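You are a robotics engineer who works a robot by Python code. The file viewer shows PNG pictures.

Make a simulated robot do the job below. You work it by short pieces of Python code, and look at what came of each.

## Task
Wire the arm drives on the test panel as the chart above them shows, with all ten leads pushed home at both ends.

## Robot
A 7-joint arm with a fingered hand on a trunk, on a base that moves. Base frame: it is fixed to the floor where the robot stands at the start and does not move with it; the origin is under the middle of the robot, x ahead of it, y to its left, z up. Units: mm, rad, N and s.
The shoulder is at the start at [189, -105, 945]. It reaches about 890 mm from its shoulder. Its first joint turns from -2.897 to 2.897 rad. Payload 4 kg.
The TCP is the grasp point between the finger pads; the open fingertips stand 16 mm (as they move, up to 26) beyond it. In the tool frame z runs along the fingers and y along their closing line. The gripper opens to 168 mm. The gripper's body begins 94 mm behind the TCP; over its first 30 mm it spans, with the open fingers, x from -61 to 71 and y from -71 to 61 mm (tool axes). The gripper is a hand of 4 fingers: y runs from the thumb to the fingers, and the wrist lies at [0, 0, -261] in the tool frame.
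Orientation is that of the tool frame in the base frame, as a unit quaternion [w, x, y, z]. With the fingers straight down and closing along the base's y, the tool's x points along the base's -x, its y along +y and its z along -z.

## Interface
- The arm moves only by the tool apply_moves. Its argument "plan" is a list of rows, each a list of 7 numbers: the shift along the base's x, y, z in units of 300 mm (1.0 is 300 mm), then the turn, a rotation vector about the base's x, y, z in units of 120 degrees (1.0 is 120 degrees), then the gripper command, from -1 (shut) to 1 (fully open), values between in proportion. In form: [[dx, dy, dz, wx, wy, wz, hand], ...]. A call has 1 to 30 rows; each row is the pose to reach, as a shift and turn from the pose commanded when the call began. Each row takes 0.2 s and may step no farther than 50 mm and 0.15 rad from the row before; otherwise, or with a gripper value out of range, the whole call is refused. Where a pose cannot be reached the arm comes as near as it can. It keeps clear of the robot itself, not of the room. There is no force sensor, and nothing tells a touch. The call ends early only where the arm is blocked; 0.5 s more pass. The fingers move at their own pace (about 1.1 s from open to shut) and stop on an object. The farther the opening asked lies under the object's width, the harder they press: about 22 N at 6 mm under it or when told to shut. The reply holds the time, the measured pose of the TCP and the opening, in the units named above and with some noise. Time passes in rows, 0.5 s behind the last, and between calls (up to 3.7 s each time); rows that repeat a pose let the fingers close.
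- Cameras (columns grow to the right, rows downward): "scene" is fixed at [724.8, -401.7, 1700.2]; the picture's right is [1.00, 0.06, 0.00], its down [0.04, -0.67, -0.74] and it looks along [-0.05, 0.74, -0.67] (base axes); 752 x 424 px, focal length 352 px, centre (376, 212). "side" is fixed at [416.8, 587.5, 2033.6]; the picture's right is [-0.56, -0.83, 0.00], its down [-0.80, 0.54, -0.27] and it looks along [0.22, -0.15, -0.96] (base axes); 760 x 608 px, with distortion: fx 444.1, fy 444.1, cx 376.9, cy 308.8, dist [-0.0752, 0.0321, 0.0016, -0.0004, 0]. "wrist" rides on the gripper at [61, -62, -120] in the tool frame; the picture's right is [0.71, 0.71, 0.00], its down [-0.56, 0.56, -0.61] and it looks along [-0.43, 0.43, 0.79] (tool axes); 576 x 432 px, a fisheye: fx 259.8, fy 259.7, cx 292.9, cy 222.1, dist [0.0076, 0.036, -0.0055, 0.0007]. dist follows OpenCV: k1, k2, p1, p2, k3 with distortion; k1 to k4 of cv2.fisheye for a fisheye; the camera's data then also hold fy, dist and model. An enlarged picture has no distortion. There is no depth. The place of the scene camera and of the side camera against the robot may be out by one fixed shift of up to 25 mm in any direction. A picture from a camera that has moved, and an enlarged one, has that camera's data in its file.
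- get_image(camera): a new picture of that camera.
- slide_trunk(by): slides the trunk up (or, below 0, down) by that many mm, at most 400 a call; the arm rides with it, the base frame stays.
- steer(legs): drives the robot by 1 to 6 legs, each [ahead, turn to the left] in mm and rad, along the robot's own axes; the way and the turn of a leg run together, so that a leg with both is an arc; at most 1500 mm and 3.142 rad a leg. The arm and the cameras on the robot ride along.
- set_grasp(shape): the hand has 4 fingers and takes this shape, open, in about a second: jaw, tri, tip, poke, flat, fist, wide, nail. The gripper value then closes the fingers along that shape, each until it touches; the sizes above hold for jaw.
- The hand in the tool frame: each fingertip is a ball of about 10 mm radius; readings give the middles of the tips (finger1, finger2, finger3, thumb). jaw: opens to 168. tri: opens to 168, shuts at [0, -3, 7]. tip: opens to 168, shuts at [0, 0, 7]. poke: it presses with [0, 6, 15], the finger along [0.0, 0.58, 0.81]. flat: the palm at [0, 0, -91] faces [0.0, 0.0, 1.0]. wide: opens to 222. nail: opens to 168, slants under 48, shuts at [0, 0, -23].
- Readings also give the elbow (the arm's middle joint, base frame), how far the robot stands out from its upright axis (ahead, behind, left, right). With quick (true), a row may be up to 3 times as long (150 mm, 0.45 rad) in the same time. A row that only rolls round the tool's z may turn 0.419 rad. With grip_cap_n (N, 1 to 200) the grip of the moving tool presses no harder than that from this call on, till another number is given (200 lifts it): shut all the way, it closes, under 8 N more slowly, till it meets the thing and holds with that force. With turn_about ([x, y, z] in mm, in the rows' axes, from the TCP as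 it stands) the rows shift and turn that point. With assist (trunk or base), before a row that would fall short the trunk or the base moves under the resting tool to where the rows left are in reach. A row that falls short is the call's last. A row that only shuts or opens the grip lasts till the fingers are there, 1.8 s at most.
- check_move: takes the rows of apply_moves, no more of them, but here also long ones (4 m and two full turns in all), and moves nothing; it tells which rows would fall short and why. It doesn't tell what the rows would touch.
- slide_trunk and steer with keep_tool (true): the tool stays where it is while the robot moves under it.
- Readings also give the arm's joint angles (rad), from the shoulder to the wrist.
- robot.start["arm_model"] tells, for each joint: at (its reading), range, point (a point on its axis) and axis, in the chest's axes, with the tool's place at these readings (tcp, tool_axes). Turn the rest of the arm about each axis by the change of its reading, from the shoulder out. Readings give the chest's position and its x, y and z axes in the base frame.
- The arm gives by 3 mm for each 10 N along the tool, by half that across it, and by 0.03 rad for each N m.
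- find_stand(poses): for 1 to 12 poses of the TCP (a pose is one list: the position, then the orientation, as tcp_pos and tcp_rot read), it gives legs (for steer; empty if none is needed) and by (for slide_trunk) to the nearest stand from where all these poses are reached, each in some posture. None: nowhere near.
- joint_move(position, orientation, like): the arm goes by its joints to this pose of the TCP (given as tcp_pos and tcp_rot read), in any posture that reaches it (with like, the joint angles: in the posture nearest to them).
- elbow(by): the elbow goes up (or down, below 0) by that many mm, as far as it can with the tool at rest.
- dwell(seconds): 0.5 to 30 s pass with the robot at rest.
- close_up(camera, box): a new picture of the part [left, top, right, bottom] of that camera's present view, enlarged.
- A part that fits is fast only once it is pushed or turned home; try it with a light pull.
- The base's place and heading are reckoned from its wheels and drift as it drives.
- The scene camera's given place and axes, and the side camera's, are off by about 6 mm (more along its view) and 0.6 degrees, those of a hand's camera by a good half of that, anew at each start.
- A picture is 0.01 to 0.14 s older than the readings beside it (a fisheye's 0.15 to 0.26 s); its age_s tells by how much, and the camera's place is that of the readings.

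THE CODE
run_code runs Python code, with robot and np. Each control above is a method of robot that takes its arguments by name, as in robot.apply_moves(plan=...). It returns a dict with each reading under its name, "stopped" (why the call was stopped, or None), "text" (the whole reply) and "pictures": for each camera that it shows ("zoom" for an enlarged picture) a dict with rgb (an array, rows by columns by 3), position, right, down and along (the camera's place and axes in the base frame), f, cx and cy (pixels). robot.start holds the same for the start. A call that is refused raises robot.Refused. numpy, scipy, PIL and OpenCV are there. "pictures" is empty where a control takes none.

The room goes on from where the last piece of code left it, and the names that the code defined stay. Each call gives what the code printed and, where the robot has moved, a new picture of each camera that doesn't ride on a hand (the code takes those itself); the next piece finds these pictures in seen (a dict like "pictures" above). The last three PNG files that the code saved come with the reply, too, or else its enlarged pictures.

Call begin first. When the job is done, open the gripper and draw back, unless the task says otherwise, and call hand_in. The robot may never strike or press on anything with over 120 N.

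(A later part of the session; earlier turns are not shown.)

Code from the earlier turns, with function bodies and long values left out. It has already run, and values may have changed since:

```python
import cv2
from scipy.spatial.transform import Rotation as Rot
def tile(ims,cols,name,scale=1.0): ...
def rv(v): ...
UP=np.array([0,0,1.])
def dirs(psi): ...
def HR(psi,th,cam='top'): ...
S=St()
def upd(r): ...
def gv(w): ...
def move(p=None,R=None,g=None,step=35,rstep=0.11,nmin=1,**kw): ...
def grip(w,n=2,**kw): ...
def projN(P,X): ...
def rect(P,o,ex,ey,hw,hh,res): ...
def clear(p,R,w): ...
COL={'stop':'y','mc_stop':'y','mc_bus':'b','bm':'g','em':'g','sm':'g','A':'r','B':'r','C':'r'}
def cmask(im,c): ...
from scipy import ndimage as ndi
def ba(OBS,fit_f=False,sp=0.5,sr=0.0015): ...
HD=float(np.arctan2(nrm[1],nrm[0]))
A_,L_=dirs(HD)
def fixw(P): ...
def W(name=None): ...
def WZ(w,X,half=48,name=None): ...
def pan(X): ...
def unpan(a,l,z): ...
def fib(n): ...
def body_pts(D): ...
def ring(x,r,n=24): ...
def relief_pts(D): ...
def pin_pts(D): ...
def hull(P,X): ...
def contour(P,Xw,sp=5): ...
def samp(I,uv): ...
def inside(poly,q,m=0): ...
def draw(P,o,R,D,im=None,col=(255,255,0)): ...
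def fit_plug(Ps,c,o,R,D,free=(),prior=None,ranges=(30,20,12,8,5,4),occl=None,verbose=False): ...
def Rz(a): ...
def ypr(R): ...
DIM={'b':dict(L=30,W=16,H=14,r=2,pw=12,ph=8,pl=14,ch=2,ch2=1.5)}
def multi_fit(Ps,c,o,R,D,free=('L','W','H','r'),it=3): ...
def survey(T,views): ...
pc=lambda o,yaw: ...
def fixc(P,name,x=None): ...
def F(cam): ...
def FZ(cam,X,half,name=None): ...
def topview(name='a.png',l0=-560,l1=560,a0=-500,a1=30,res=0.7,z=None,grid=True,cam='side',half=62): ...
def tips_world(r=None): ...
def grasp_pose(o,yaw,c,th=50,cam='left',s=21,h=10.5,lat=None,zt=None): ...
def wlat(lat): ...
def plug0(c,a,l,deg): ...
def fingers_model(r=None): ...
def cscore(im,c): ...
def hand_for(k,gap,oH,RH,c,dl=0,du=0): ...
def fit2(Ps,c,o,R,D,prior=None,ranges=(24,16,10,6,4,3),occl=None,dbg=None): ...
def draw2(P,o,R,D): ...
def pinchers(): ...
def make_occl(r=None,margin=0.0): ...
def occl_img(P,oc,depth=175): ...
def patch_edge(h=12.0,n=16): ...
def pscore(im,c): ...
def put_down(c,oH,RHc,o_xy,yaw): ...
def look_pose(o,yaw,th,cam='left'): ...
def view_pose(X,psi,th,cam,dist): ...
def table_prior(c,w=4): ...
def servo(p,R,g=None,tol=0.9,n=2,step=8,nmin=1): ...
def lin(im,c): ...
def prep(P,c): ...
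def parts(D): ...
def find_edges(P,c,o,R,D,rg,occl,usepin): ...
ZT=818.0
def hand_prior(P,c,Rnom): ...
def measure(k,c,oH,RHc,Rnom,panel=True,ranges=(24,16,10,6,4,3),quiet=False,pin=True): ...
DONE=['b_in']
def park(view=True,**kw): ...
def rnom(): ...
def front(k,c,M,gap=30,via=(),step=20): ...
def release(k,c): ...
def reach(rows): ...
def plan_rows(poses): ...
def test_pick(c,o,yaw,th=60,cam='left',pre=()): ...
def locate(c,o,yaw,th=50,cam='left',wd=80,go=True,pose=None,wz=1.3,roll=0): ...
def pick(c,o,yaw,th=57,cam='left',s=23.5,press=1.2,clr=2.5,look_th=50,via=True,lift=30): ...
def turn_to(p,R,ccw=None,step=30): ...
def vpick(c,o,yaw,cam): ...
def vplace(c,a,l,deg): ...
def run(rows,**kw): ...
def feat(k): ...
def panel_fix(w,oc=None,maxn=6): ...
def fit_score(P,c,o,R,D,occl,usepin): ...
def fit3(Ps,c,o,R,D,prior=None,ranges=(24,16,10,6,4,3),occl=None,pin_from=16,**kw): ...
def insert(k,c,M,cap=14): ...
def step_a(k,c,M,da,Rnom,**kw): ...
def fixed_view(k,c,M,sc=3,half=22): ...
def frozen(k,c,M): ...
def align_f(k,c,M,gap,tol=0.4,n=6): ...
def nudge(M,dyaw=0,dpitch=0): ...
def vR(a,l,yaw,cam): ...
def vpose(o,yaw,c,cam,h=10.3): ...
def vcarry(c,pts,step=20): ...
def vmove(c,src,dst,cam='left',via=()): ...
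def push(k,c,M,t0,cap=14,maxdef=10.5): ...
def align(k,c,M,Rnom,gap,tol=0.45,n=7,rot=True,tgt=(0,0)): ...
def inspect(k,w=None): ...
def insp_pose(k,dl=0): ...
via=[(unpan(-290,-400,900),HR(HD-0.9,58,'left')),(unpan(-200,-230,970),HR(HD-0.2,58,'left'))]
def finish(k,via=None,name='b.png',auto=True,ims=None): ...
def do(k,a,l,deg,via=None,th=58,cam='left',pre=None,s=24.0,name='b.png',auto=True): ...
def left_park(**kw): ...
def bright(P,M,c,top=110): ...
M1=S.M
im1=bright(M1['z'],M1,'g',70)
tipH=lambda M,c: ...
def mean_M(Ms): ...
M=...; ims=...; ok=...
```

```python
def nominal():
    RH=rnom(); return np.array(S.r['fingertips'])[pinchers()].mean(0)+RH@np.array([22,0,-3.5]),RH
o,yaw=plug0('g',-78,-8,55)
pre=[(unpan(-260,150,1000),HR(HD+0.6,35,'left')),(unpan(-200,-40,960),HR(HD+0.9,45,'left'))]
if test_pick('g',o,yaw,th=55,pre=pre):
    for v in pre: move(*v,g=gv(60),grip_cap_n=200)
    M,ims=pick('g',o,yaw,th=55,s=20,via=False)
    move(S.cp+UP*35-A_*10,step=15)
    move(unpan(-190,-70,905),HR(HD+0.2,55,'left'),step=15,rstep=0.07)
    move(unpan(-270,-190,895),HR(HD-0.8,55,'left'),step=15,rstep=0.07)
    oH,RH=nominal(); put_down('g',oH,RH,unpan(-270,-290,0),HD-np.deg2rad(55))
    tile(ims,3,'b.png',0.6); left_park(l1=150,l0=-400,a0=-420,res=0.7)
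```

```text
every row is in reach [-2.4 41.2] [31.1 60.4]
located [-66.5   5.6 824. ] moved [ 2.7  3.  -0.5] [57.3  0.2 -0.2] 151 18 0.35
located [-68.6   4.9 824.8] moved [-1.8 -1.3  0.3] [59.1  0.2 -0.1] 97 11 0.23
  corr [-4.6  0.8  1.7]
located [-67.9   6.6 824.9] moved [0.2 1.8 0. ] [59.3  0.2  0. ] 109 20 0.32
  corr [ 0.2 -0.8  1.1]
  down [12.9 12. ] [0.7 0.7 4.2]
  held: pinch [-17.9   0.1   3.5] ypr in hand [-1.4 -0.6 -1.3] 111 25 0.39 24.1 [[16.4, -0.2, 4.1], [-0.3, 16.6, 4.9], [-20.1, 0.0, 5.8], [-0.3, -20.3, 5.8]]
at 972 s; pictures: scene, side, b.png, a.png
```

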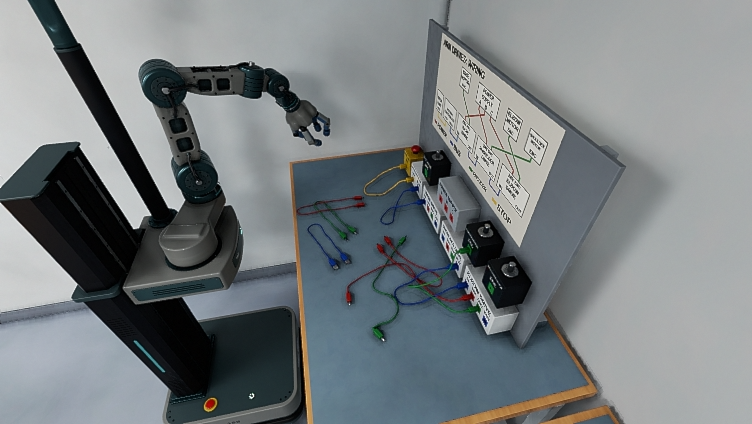

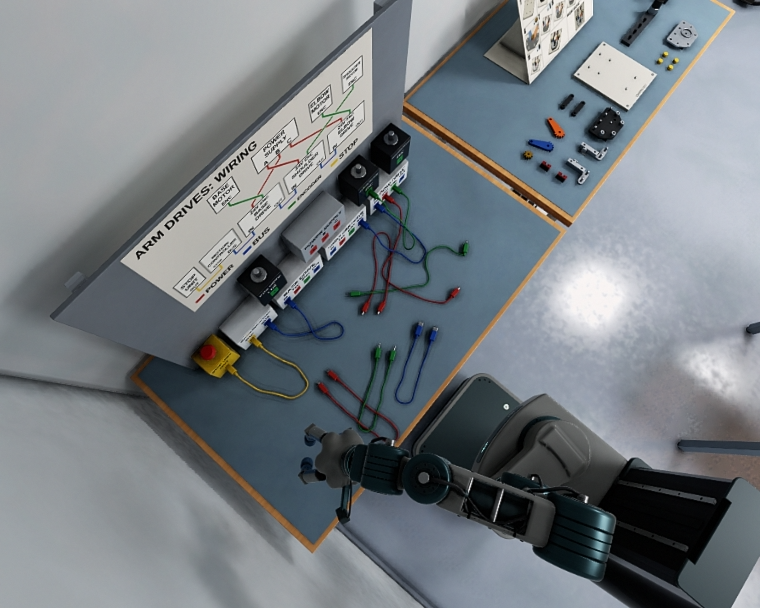

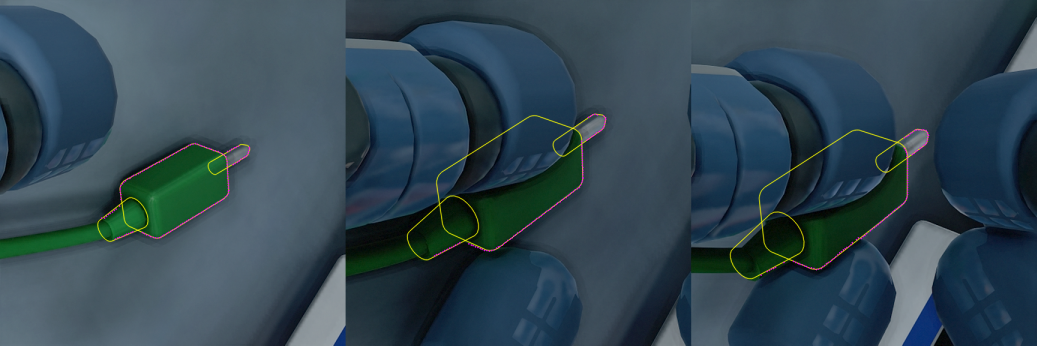

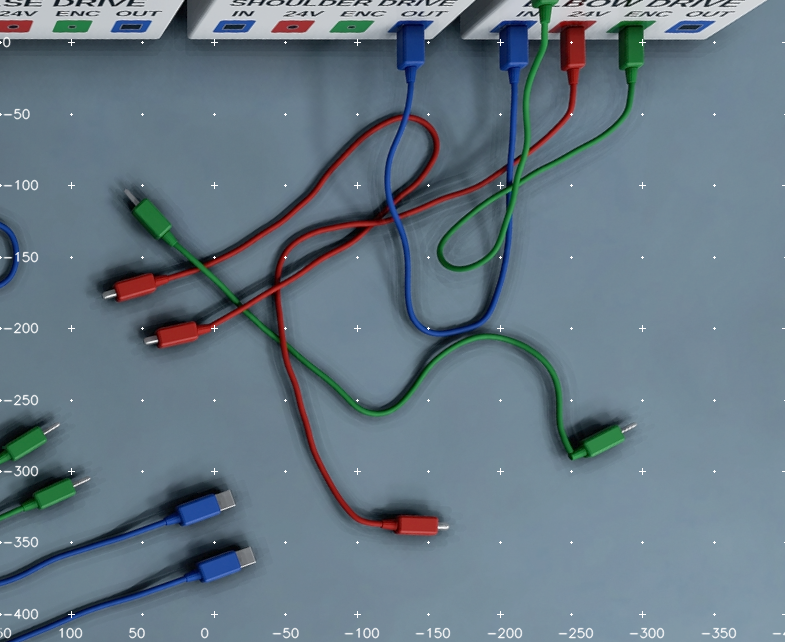

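```python
move(unpan(-220,100,1000),HR(HD+0.7,0,'left'))
o,yaw=plug0('g',-122,43,40); p,R=vpose(o,yaw,'g','left'); print(clear(p,R,70),clear(p+UP*110,R,70)); p,R=vpose(*plug0('g',-98,132,62),'g','left'); print(clear(p,R,40))
(o,yaw),ims=vmove('g',(-122,43,40),(-98,132,62))
move(S.cp-A_*60+UP*40)
tile(ims,2,'b.png',0.6); left_park(l1=250,l0=-350,a0=-380,res=0.7)
```

```text
(np.float64(-0.10000000000002274), np.float64(48.00013287027263)) (np.float64(109.89999999999998), np.float64(48.00013287027263))
(np.float64(-0.10000000000002274), np.float64(30.765730278260726))
located [-113.1   52.9  824.2] moved [-2.   0.3 -0.3] [42.6 -0.2 -0.4] 213 49 0.32
  vheld 24.1 [[18.1, -0.5, 4.7], [0.1, 20.1, 6.5], [-15.7, 0.2, 3.8], [0.0, -18.1, 5.0]]
at 994 s; pictures: scene, side, b.png, a.png
```

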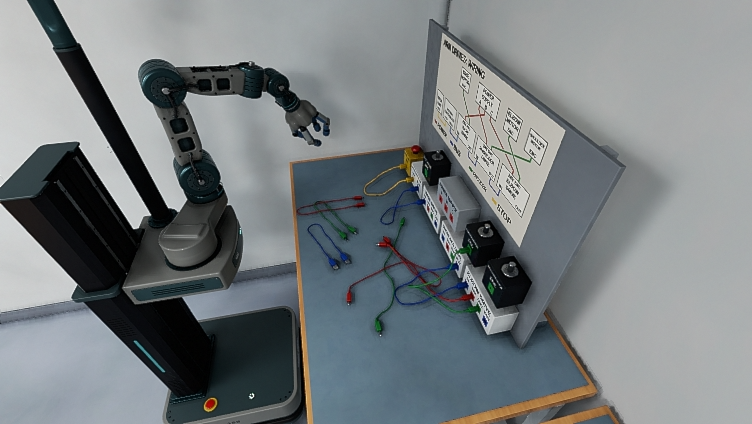

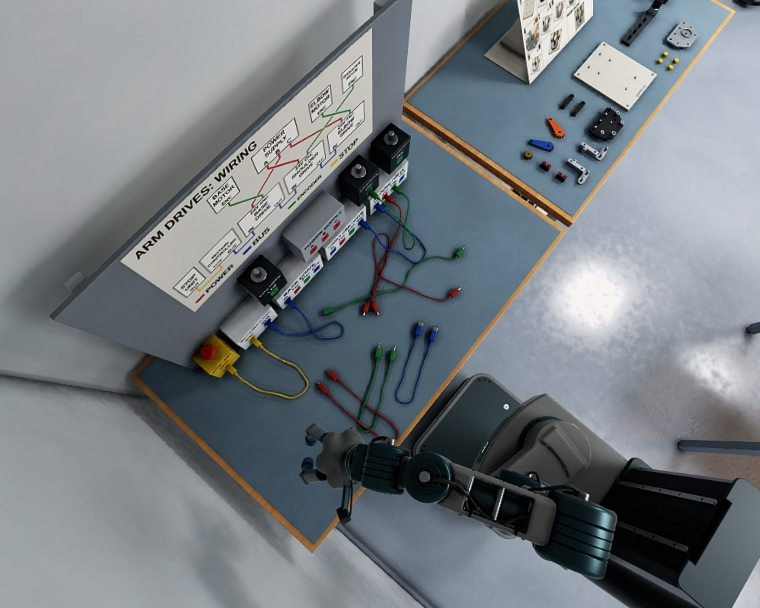

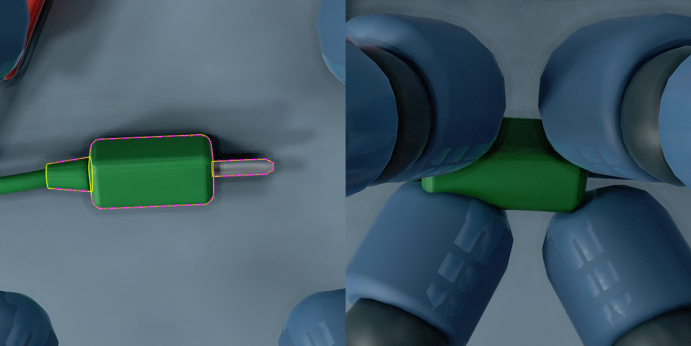

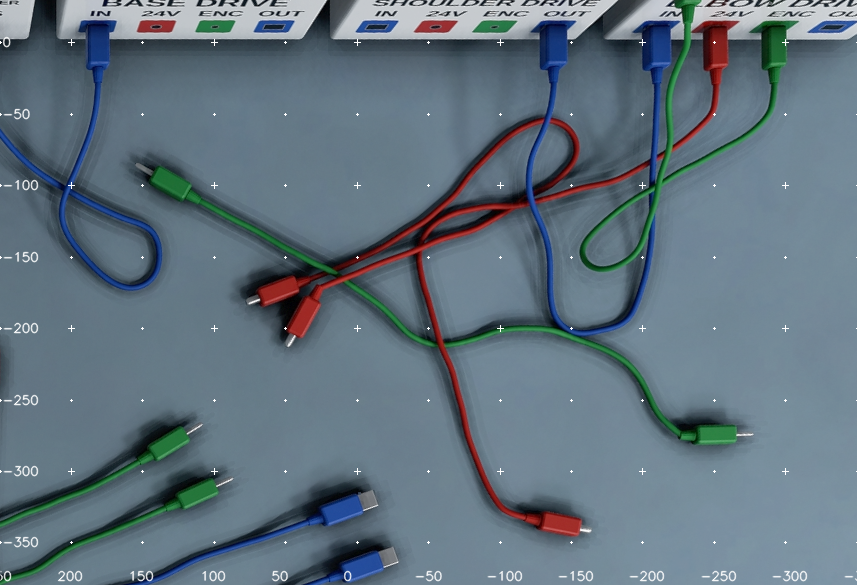

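```python
via=[(unpan(-120,40,895),HR(HD+0.5,57,'left')),(unpan(-110,-70,895),HR(HD,57,'left'))]
if do('s_enc',-98,131,58,th=57,via=via,pre=[(unpan(-260,150,1000),HR(HD+0.6,35,'left')),(unpan(-200,90,980),HR(HD+0.9,45,'left'))]):
    left_park(l1=200,l0=-400,a0=-380,res=0.7)
```

```text
every row is in reach [-2.5 60.8] [31.1 79.1]
located [-88.7 143.6 824.3] moved [ 1.6  1.3 -0.2] [60.8  0.4 -0.1] 155 21 0.34
located [-89.9 144.6 824.9] moved [-1.5  0.6  0.4] [63.5  0.3 -0.1] 85 9 0.33
  corr [-2.4  0.6  0. ]
located [-88.5 144.7 824.8] moved [ 1.3  0.5 -0.1] [63.4  0.1 -0.1] 88 12 0.4
  corr [-0.4  0.1 -0.4]
  down [11.7 11.2] [0.1 0.3 3. ]
  held: pinch [-22.   -0.    3.5] ypr in hand [-2.7  0.1 -1.4] 40 8 0.56 23.4 [[11.8, 0.5, 3.0], [0.3, 11.6, 3.1], [-19.6, -0.3, 5.6], [-0.4, -20.8, 5.8]]
tip [-18.69   3.77   1.21] gap 32.6 ypr [ 1.9 -3.5  1.8] pinch [-21.3   0.    3.4] n65/22 r0.26 t-c [2.7 2.8 2.1] fcl 34.8 op 24.7 | pan n280 sd0.12 rms0.28
aligned [-8.2 -0.   0.2] ypr [-0.5 -0.8  1.7] pinch [-23.7   0.    3.3] 62 20 0.47 it 2
aligned [-3.1 -0.   0.3] ypr [-0.2 -0.2  1.1] pinch [-23.7   0.    3.3] 60 20 0.49 it 2
[gap 13.1 df -0.9 s -23.7 fc 18] [gap 10.9 df 0.0 s -23.2 fc 19] [gap 8.9 df 0.6 s -22.7 fc 16] [gap 6.3 df 0.9 s -22.8 fc 14] [gap 5.5 df 2.6 s -22.2 fc 12] [gap 4.8 df 4.5 s -22.0 fc 11] [gap 4.5 df 6.0 s -21.7 fc 11] [gap 0.5 df 4.3 s -22.0 fc 6] [gap -0.0 df 5.6 s -21.8 fc 5] [gap 0.1 df 7.2 s -21.4 fc 5] [gap -0.5 df -0.9 s -23.4 fc 7] 
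  pull 0.9 gap 0.1 -> -0.5
s_enc True
at 1044 s; pictures: scene, side, b.png, a.png
```

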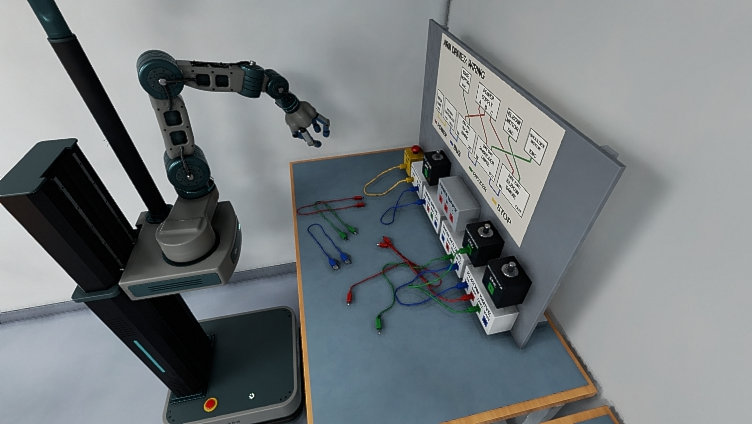

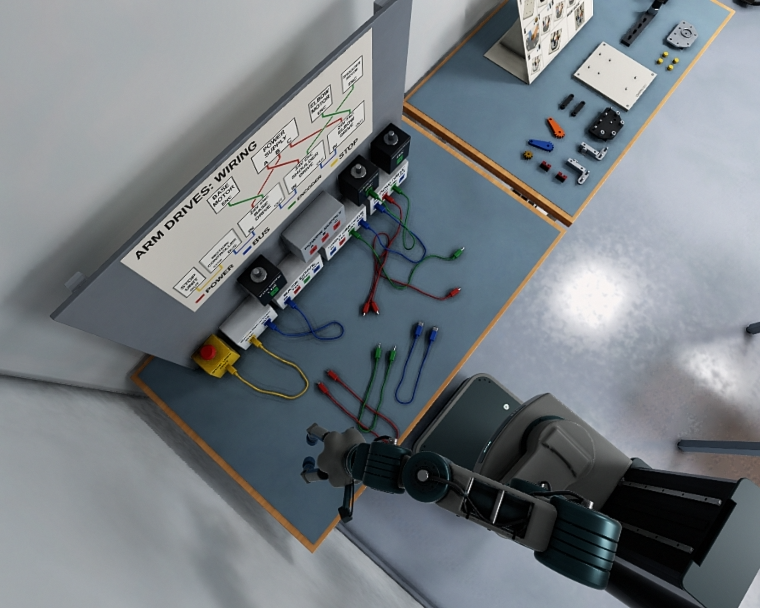

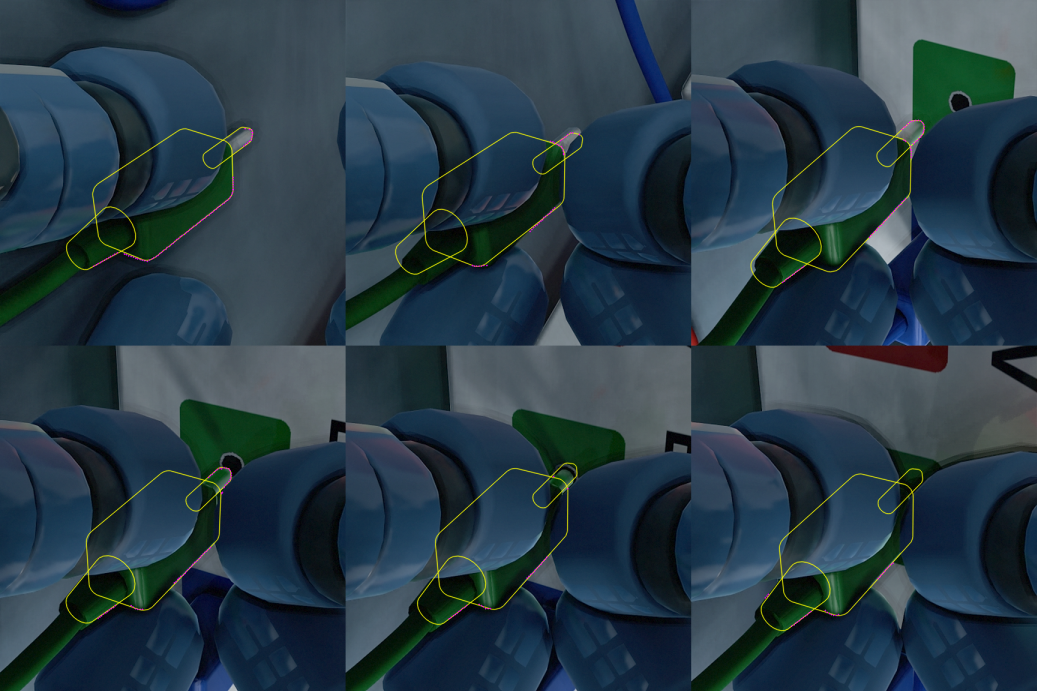

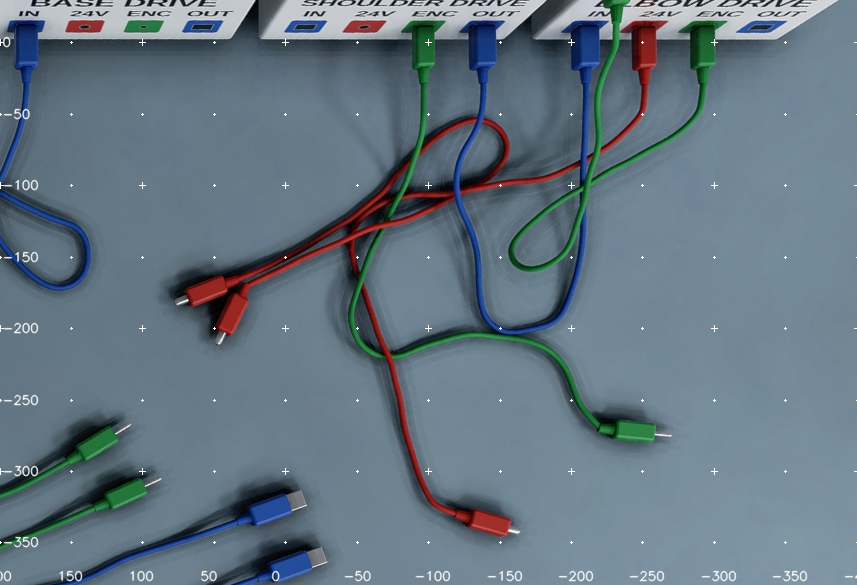

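```python
def vpick(c,o,yaw,cam,off=0,wg=None):
    p,R=vpose(o,yaw,c,cam); cd=R@np.array([1,-1,0])/2**.5
    move(p+UP*110+cd*20,R,g=gv(70),grip_cap_n=200)
    o,yaw,im,w=locate(c,o,yaw,wd=70,pose=(p+UP*45+cd*25,R))
    p,R=vpose(o+off*dirs(yaw)[0],yaw,c,cam); LO=DIM[c]['W']/2+13
    move(p+UP*30,R,g=gv(wlat(LO)),step=20); grip(wlat(LO),5); b=0.7*(S.cp-S.p)
    move(p+b+UP*0.5,R,step=6); r=grip(wg or (19 if DIM[c]['W']>14 else 17),6,grip_cap_n=6)
    move(S.cp+UP*(25 if off==0 else 15),step=8); upd(robot.dwell(seconds=0.5)); S.vb=b; S.vcam=cam; S.vyaw=yaw
    w=W(); z=WZ(w,S.p+S.R[:,2]*8,70); print('  vheld',S.r['opening'],S.r['fingertips'])
    return [im,(np.clip((z['rgb']/255.)**0.65,0,1)*255).astype(np.uint8)]
def vmove(c,src,dst,cam='left',via=(),off=0):
    o,yaw=plug0(c,*src); ims=vpick(c,o,yaw,cam,off); S.vyaw=HD+np.deg2rad(src[2])+((S.vyaw-yaw+np.pi)%(2*np.pi)-np.pi)
    sh=lambda a,l,deg:(a+off*np.cos(np.deg2rad(deg)),l+off*np.sin(np.deg2rad(deg)))
    if via: vcarry(c,[sh(a,l,d)+(h,d) for a,l,h,d in via],step=15)
    vplace(c,*sh(*dst),dst[2]); return plug0(c,*dst),ims
move(unpan(-230,100,1000),HR(HD+1.3,0,'left'))
_,ims=vmove('r',(-173,55,105),(-118,50,50),off=21)
move(S.cp-A_*50+UP*40); tile(ims,2,'b.png',0.6); left_park(l1=200,l0=-200,a0=-380,res=0.7)
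```

```text
located [-178.6   69.4  824.3] moved [-2.2  0.3 -0.2] [111.   -0.1  -0.2] 193 38 0.33
  vheld 21.1 [[12.4, 0.0, 3.3], [0.7, 12.1, 2.5], [-20.3, -0.1, 5.9], [-0.2, -18.7, 5.6]]
at 1068 s; pictures: scene, side, b.png, a.png
```

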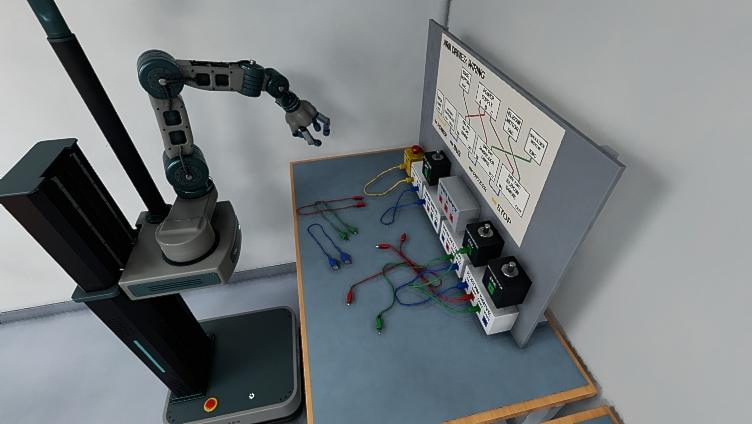

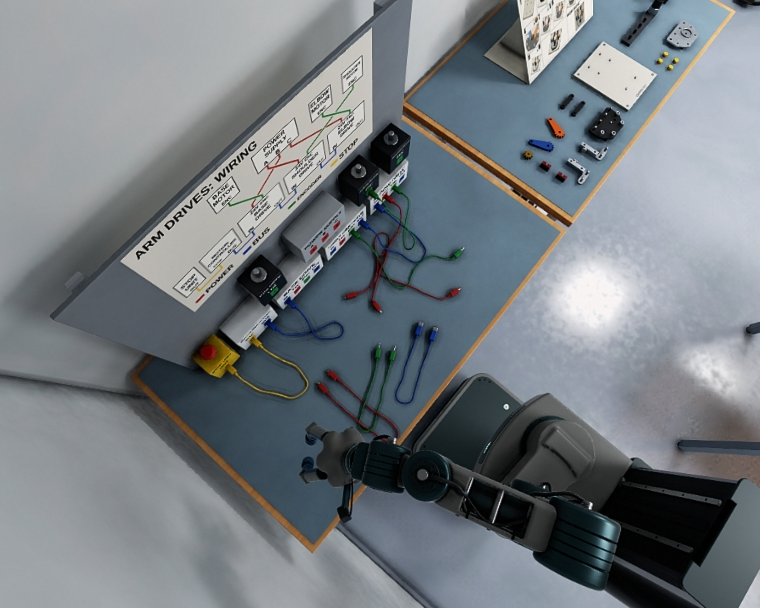

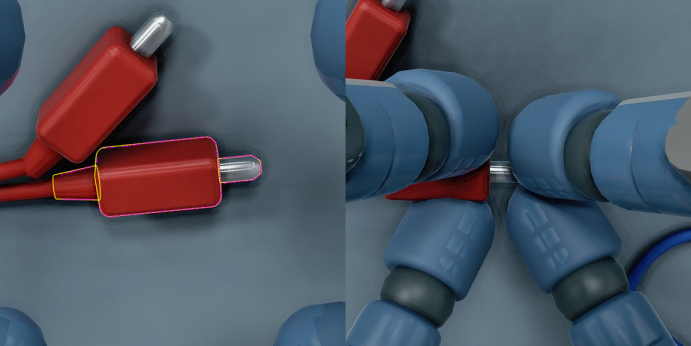

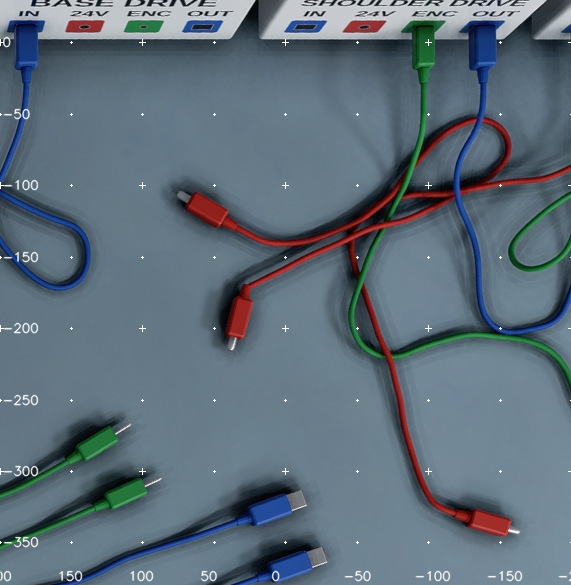

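```python
move(unpan(-230,100,1000),HR(HD+1.8,0,'left'))
_,ims=vmove('r',(-193,33,168),(-258,30,120))
move(S.cp+UP*60)
via=[(unpan(-110,0,895),HR(HD+0.3,57,'left'))]
if do('s_24',-117,55,54,th=57,via=via,pre=[(unpan(-220,50,980),HR(HD+1.0,40,'left'))]):
    left_park(l1=350,l0=-300,a0=-480,res=0.7)
```

```text
located [-206.3   36.7  824.6] moved [0.1 0.8 0.1] [165.6  -0.1  -0.1] 196 30 0.24
  vheld 22.1 [[19.0, -0.5, 5.9], [0.4, 20.4, 5.3], [-20.8, -0.1, 5.3], [0.2, -19.3, 6.1]]
every row is in reach [-2.5 82.4] [31.1 99.8]
located [-114.2   73.6  824.5] moved [-7.3  5.5  0. ] [53.5  0.   0. ] 22 2 1.02
Traceback (most recent call last):
  File "code74", line 5, in <module>
    if do('s_24',-117,55,54,th=57,via=via,pre=[(unpan(-220,50,980),HR(HD+1.0,40,'left'))]):
       ~~^^^^^^^^^^^^^^^^^^^^^^^^^^^^^^^^^^^^^^^^^^^^^^^^^^^^^^^^^^^^^^^^^^^^^^^^^^^^^^^^^
  File "code67", line 14, in do
    M,ims=pick(c,o,yaw,th=th,cam=cam,s=s); S.M=M
          ~~~~^^^^^^^^^^^^^^^^^^^^^^^^^^^
  File "code41", line 16, in pick
    o,yaw,im,w=locate(c,o,yaw,look_th,cam); ims.append(im); o[2]=ZT+DIM[c]['H']/2
               ~~~~~~^^^^^^^^^^^^^^^^^^^^^
  File "code41", line 10, in locate
    tile([draw2(z,o1,R1,DIM[c]),w['rgb']],2,'a.png'); raise RuntimeError('poor fit')
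                                                      ^^^^^^^^^^^^^^^^^^^^^^^^^^^^^^
RuntimeError: poor fit
at 1094 s; pictures: scene, side, a.png
```

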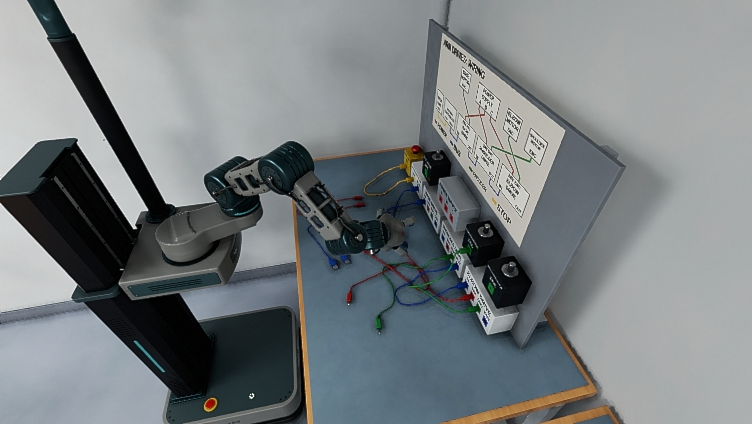

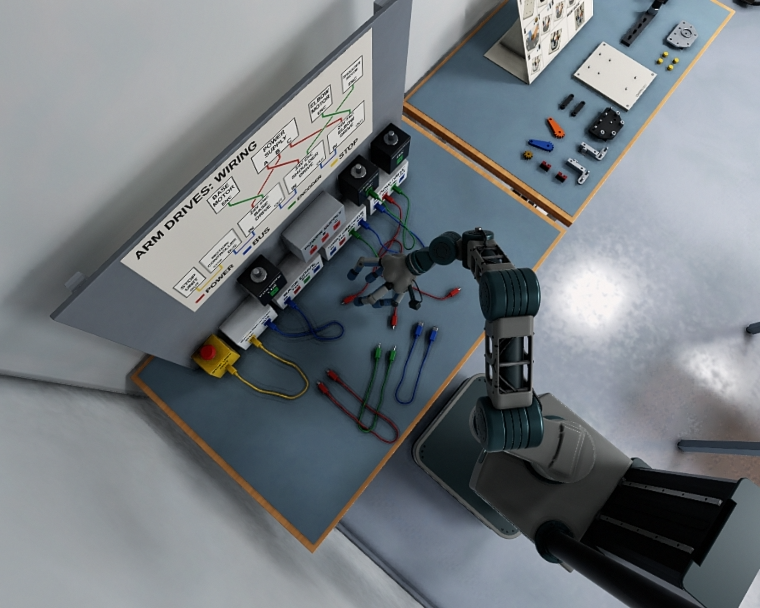

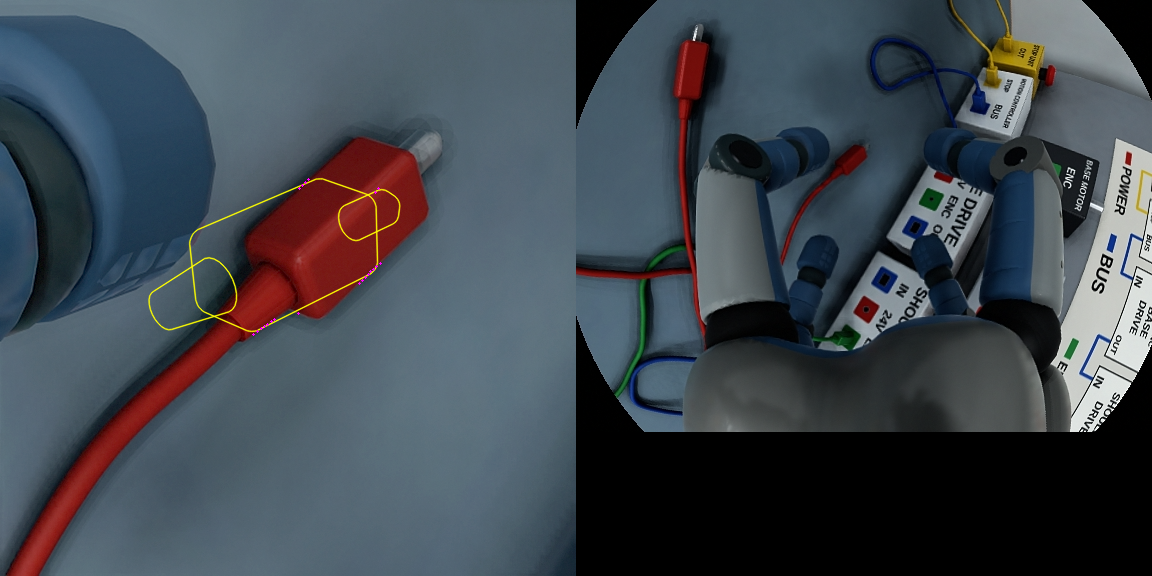

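```python
def blob_init(z,c,o,yaw):
    cen=o-14*dirs(yaw)[0]; res=0.4; hw=48
    im=rect(z,np.r_[cen[:2],ZT+DIM[c]['H']/2],np.array([1.,0,0]),np.array([0,1.,0]),hw,hw,res); m=ndi.binary_fill_holes(ndi.binary_closing(cscore(im,c)>-0.05,iterations=3))
    k=int(11.5/res); mo=cv2.morphologyEx(m.astype(np.uint8),cv2.MORPH_OPEN,cv2.getStructuringElement(cv2.MORPH_ELLIPSE,(k,k)))
    lab,n=ndi.label(mo); best=None
    for i in range(1,n+1):
        ys,xs=np.nonzero(lab==i)
        if len(xs)*res*res<200: continue
        p=np.array([xs.mean(),ys.mean()])*res-hw
        if best is None or np.linalg.norm(p)<np.linalg.norm(best): best=p
    return None if best is None else cen+np.r_[best,0]
def locate(c,o,yaw,th=50,cam='left',wd=80,go=True,pose=None,wz=1.3):
    if go:
        p,R=pose if pose is not None else look_pose(o,yaw,th,cam); move(p,R,g=gv(wd),step=25)
    upd(robot.dwell(seconds=0.6))
    w=W(); z=WZ(w,o-(10 if c!='y' else 0)*dirs(yaw)[0]); oc=make_occl(margin=2); o1,R1=o,Rz(yaw)
    if go:
        cen=blob_init(z,c,o,yaw); cen=o-14*dirs(yaw)[0] if cen is None else cen; best=None
        if np.linalg.norm(cen-(o-14*dirs(yaw)[0]))>12: z=WZ(w,cen)
        for dy in (0,25,-25,55,-55):
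            y=yaw+np.deg2rad(dy); oo,RR,q=fit2([z],c,cen+14*dirs(y)[0],Rz(y),DIM[c],prior=table_prior(c),occl=oc,ranges=(50,30,20,12,6))
            sc=fit_score(z,c,oo,RR,DIM[c],oc,True)
            if best is None or sc>best[0]: best=(sc,oo,RR)
            if sc>85: break
        o1,R1=best[1:]
    o1,R1,q=fit3([z],c,o1,R1,DIM[c],prior=lambda oo,RR: np.r_[(oo[2]-ZT-DIM[c]['H']/2)*wz,RR[2,0]*60,RR[2,1]*60],occl=oc,ranges=(12,8,5,4,3) if go else (30,20,12,8,5,4,3),pin_from=12)
    print('located',pan(o1).round(1),'moved',(o1-o).round(1),ypr(Rz(-HD)@R1).round(1),q['n'],q['npin'],q['rms']); S.lq=q
    if q['n']<55 or q['rms']>1.0:
        tile([draw2(z,o1,R1,DIM[c]),w['rgb']],2,'a.png'); raise RuntimeError('poor fit')
    y=np.arctan2(R1[1,0],R1[0,0]); y=yaw+(y-yaw+np.pi)%(2*np.pi)-np.pi
    return o1,y,draw2(z,o1,R1,DIM[c]),w
o,yaw=plug0('r',-117,55,54)
o,yaw,im,w=locate('r',o,yaw); p,R=grasp_pose(o,yaw,'r',57); print(pan(p-261*R[:,2]),clear(p,R,36))
tile([im,w['rgb']],2,'b.png',0.7)
```

```text
located [-111.4   85.   824.4] moved [-7.7 17.2 -0.1] [72.3  0.5 -0.1] 156 18 0.46
[-183.24 -140.25  988.08] (np.float64(-2.484621324628506), np.float64(70.2831199143212))
at 1095 s; pictures: scene, side, b.png
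```

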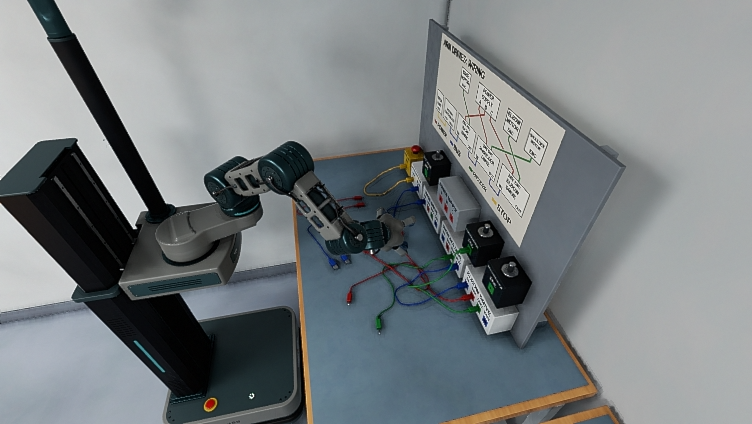

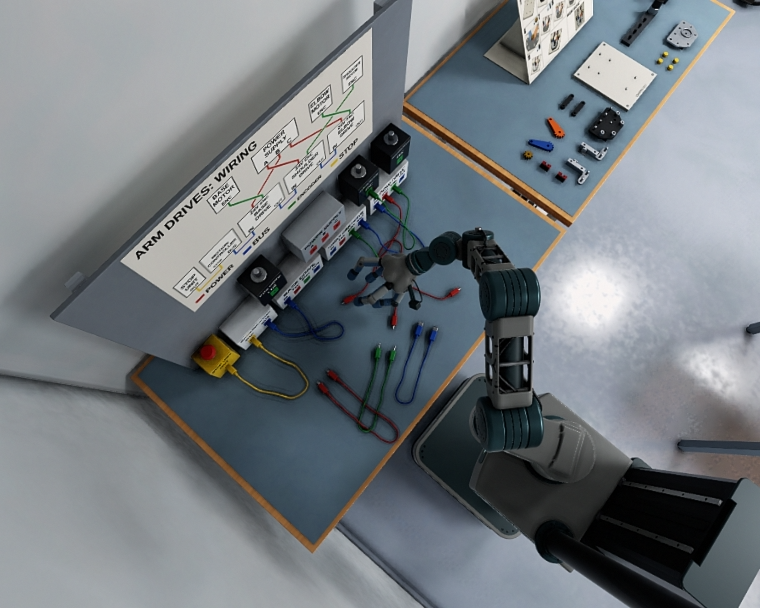

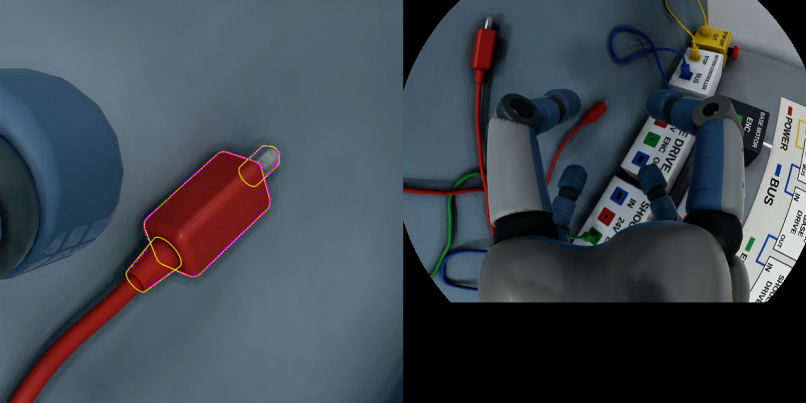

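```python
if do('s_24',-115.6,71.7,72.3,th=57,via=via,pre=[]):
    left_park(l1=350,l0=-300,a0=-480,res=0.7)
```

```text
every row is in reach [-2.5 70.2] [31.1 89.8]
located [-112.8   83.5  824.5] moved [-1.  -1.9 -0. ] [71.6  0.1 -0.1] 145 13 0.28
located [-114.5   83.5  824.7] moved [-1.6 -0.5  0.2] [71.8  0.3 -0. ] 74 0 0.18
  corr [-1.7  0.6 -0.5]
located [-113.2   83.7  824.8] moved [1.2 0.6 0.1] [71.8  0.2 -0.1] 82 5 0.36
  corr [-1.1 -1.  -1. ]
  down [13.3 13.3] [-0.6  2.   4. ]
  held: pinch [-23.8   0.    3.2] ypr in hand [-1.4 -1.3 -0.5] 102 19 0.51 22.9 [[17.2, 0.0, 2.8], [0.3, 16.4, 4.8], [-20.2, 0.0, 5.9], [0.0, -19.4, 6.4]]
tip [-16.79   2.49  -0.56] gap 26.3 ypr [-0.9 -2.4  1.5] pinch [-23.8   0.    3.6] n79/17 r0.39 t-c [1.8 3.  1.1] fcl 27.5 op 22.7 | pan n274 sd0.12 rms0.36
aligned [-7.2 -0.2 -0.2] ypr [-0.7 -0.7  0.8] pinch [-24.1   0.    3.6] 66 17 0.4 it 2
aligned [-2.5  0.3  0.1] ypr [-0.6 -0.2  1.1] pinch [-25.4  -0.    3.7] 61 15 0.57 it 2
[gap 7.8 df -0.5 s -26.2 fc 14] [gap 6.4 df 0.3 s -24.4 fc 18] [gap 6.6 df 2.2 s -23.1 fc 17] [gap 4.4 df 3.5 s -23.4 fc 14] [gap 3.5 df 5.1 s -23.1 fc 11] [gap -0.9 df 3.6 s -24.0 fc 9] [gap -0.9 df 5.9 s -23.4 fc 9] [gap -1.0 df 7.5 s -23.2 fc 9] [gap -0.7 df -0.8 s -24.4 fc 9] 
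  pull 0.8 gap -1.0 -> -0.7
s_24 True
at 1137 s; pictures: scene, side, b.png, a.png
```

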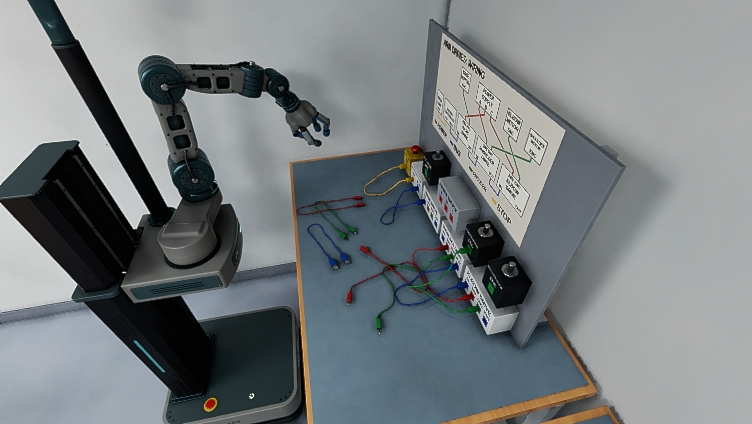

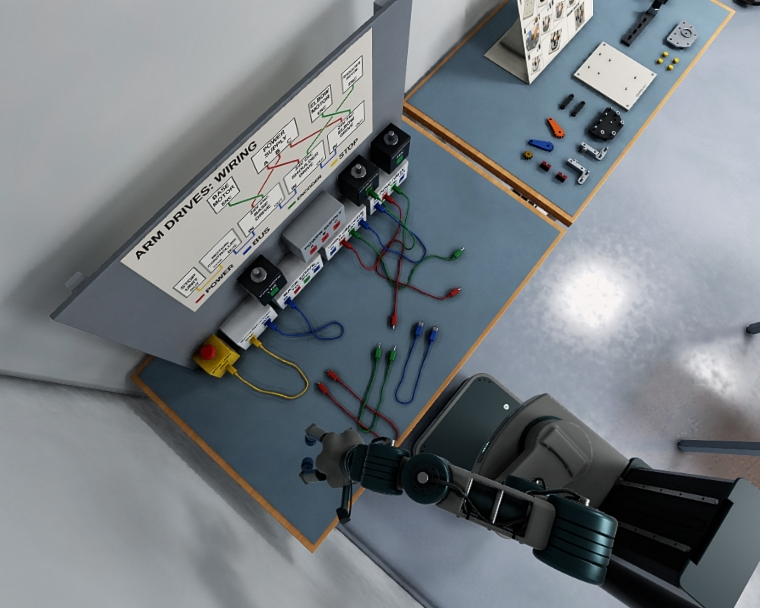

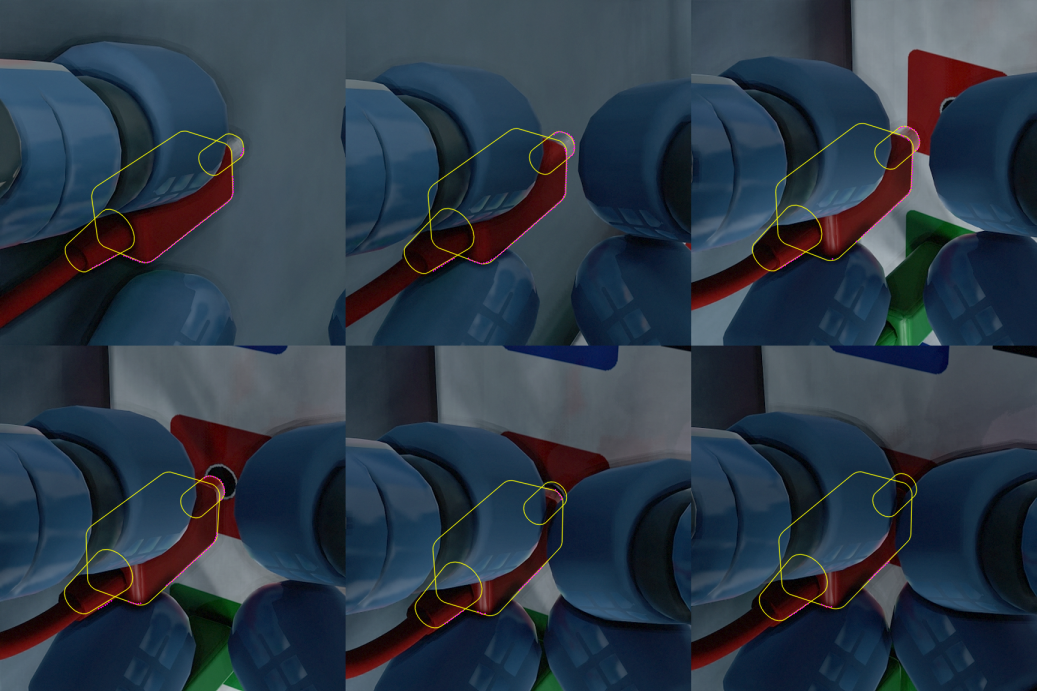

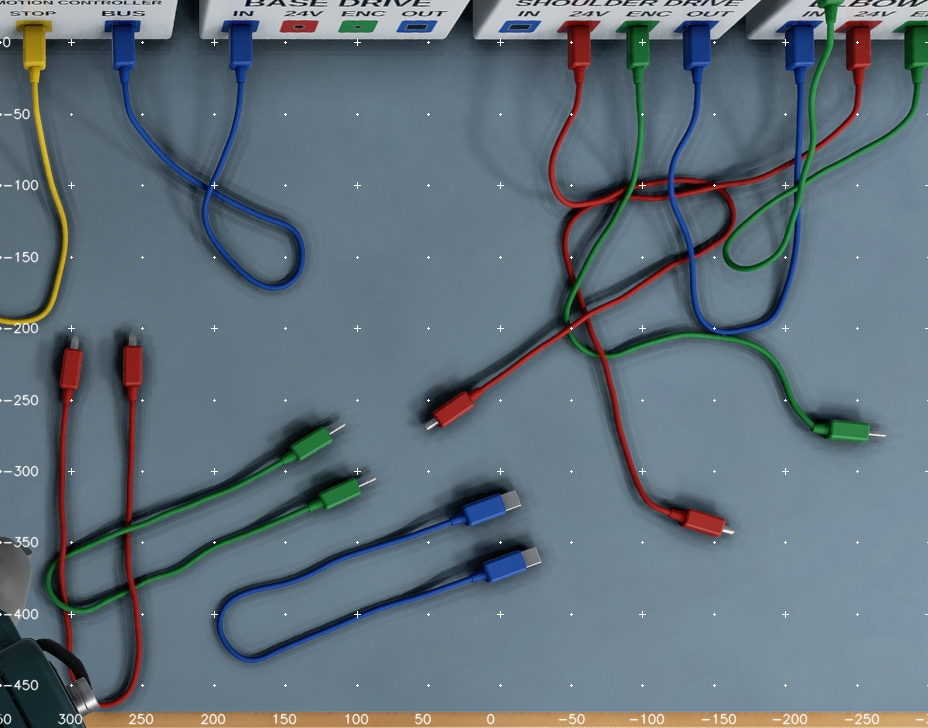

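```python
import inspect as _ins
print(DONE)
left_park()
```

```text
['b_in', 'mc_bus', 'mc_stop', 'stop', 'e_24', 'e_in', 's_out', 'e_enc', 'em', 's_enc', 's_24']
at 1138 s; pictures: scene, side, a.png
```

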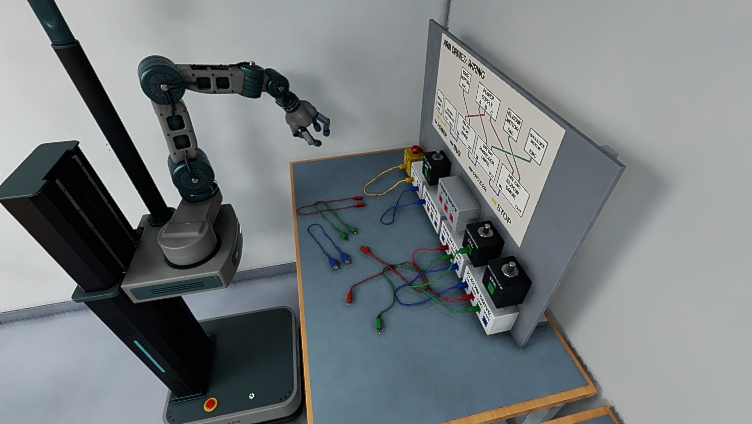

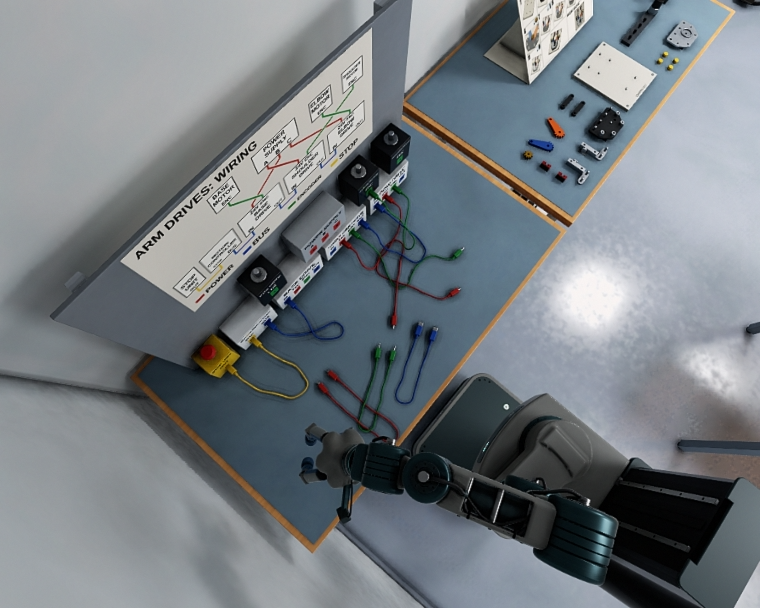

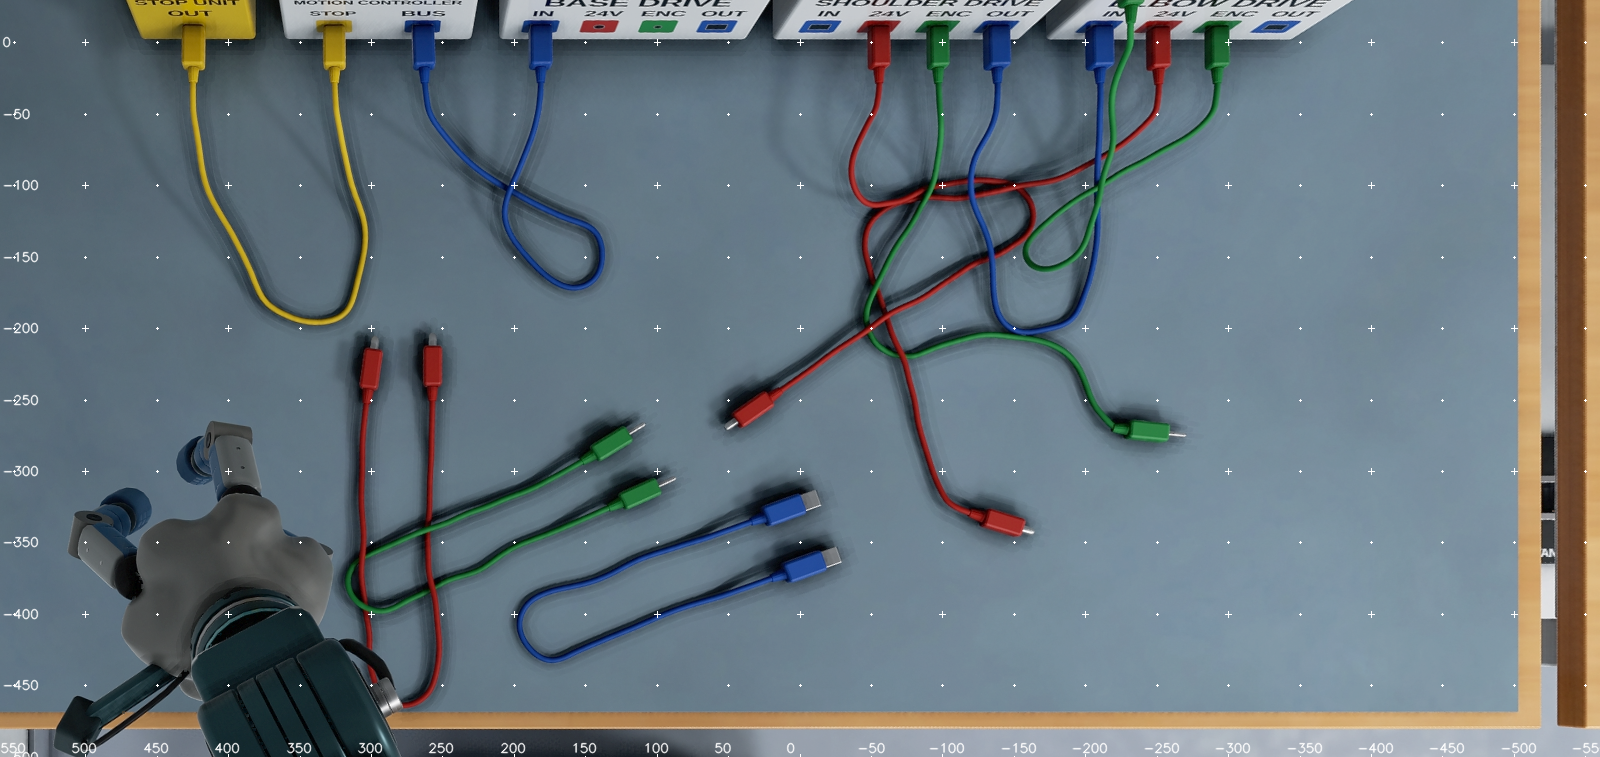

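```python
print(DIM)
from PIL import Image
Image.fromarray(np.zeros((8,8,3),np.uint8)).save('z.png')
```

```text
{'b': {'L': 28, 'W': 14.9, 'H': 15, 'r': 2.3, 'pw': 11.9, 'ph': 8.4, 'pl': 13.5, 'ch': 1.7, 'ch2': 1.5, 'Lr': 10, 'r1': 4.0, 'r2': 2.8}, 'r': {'L': 28, 'W': 13, 'H': 13, 'r': 2.45, 'pd': 5.55, 'pl': 9.5, 'ch': 1.8, 'ch2': 1.4, 'Lr': 10, 'r1': 4.0, 'r2': 2.8}, 'g': {'L': 28, 'W': 13, 'H': 13, 'r': 2.5, 'pd': 3.5, 'pl': 13.9, 'ch': 1.7, 'ch2': 0.9, 'Lr': 10, 'r1': 4.0, 'r2': 2.8}, 'y': {'L': 28, 'W': 15, 'H': 15, 'r': 2.45, 'pd': 6.4, 'pl': 30, 'ch': 1.6, 'ch2': 1.25, 'Lr': 10, 'r1': 4.0, 'r2': 2.8}}
at 1138 s; pictures: z.png
```

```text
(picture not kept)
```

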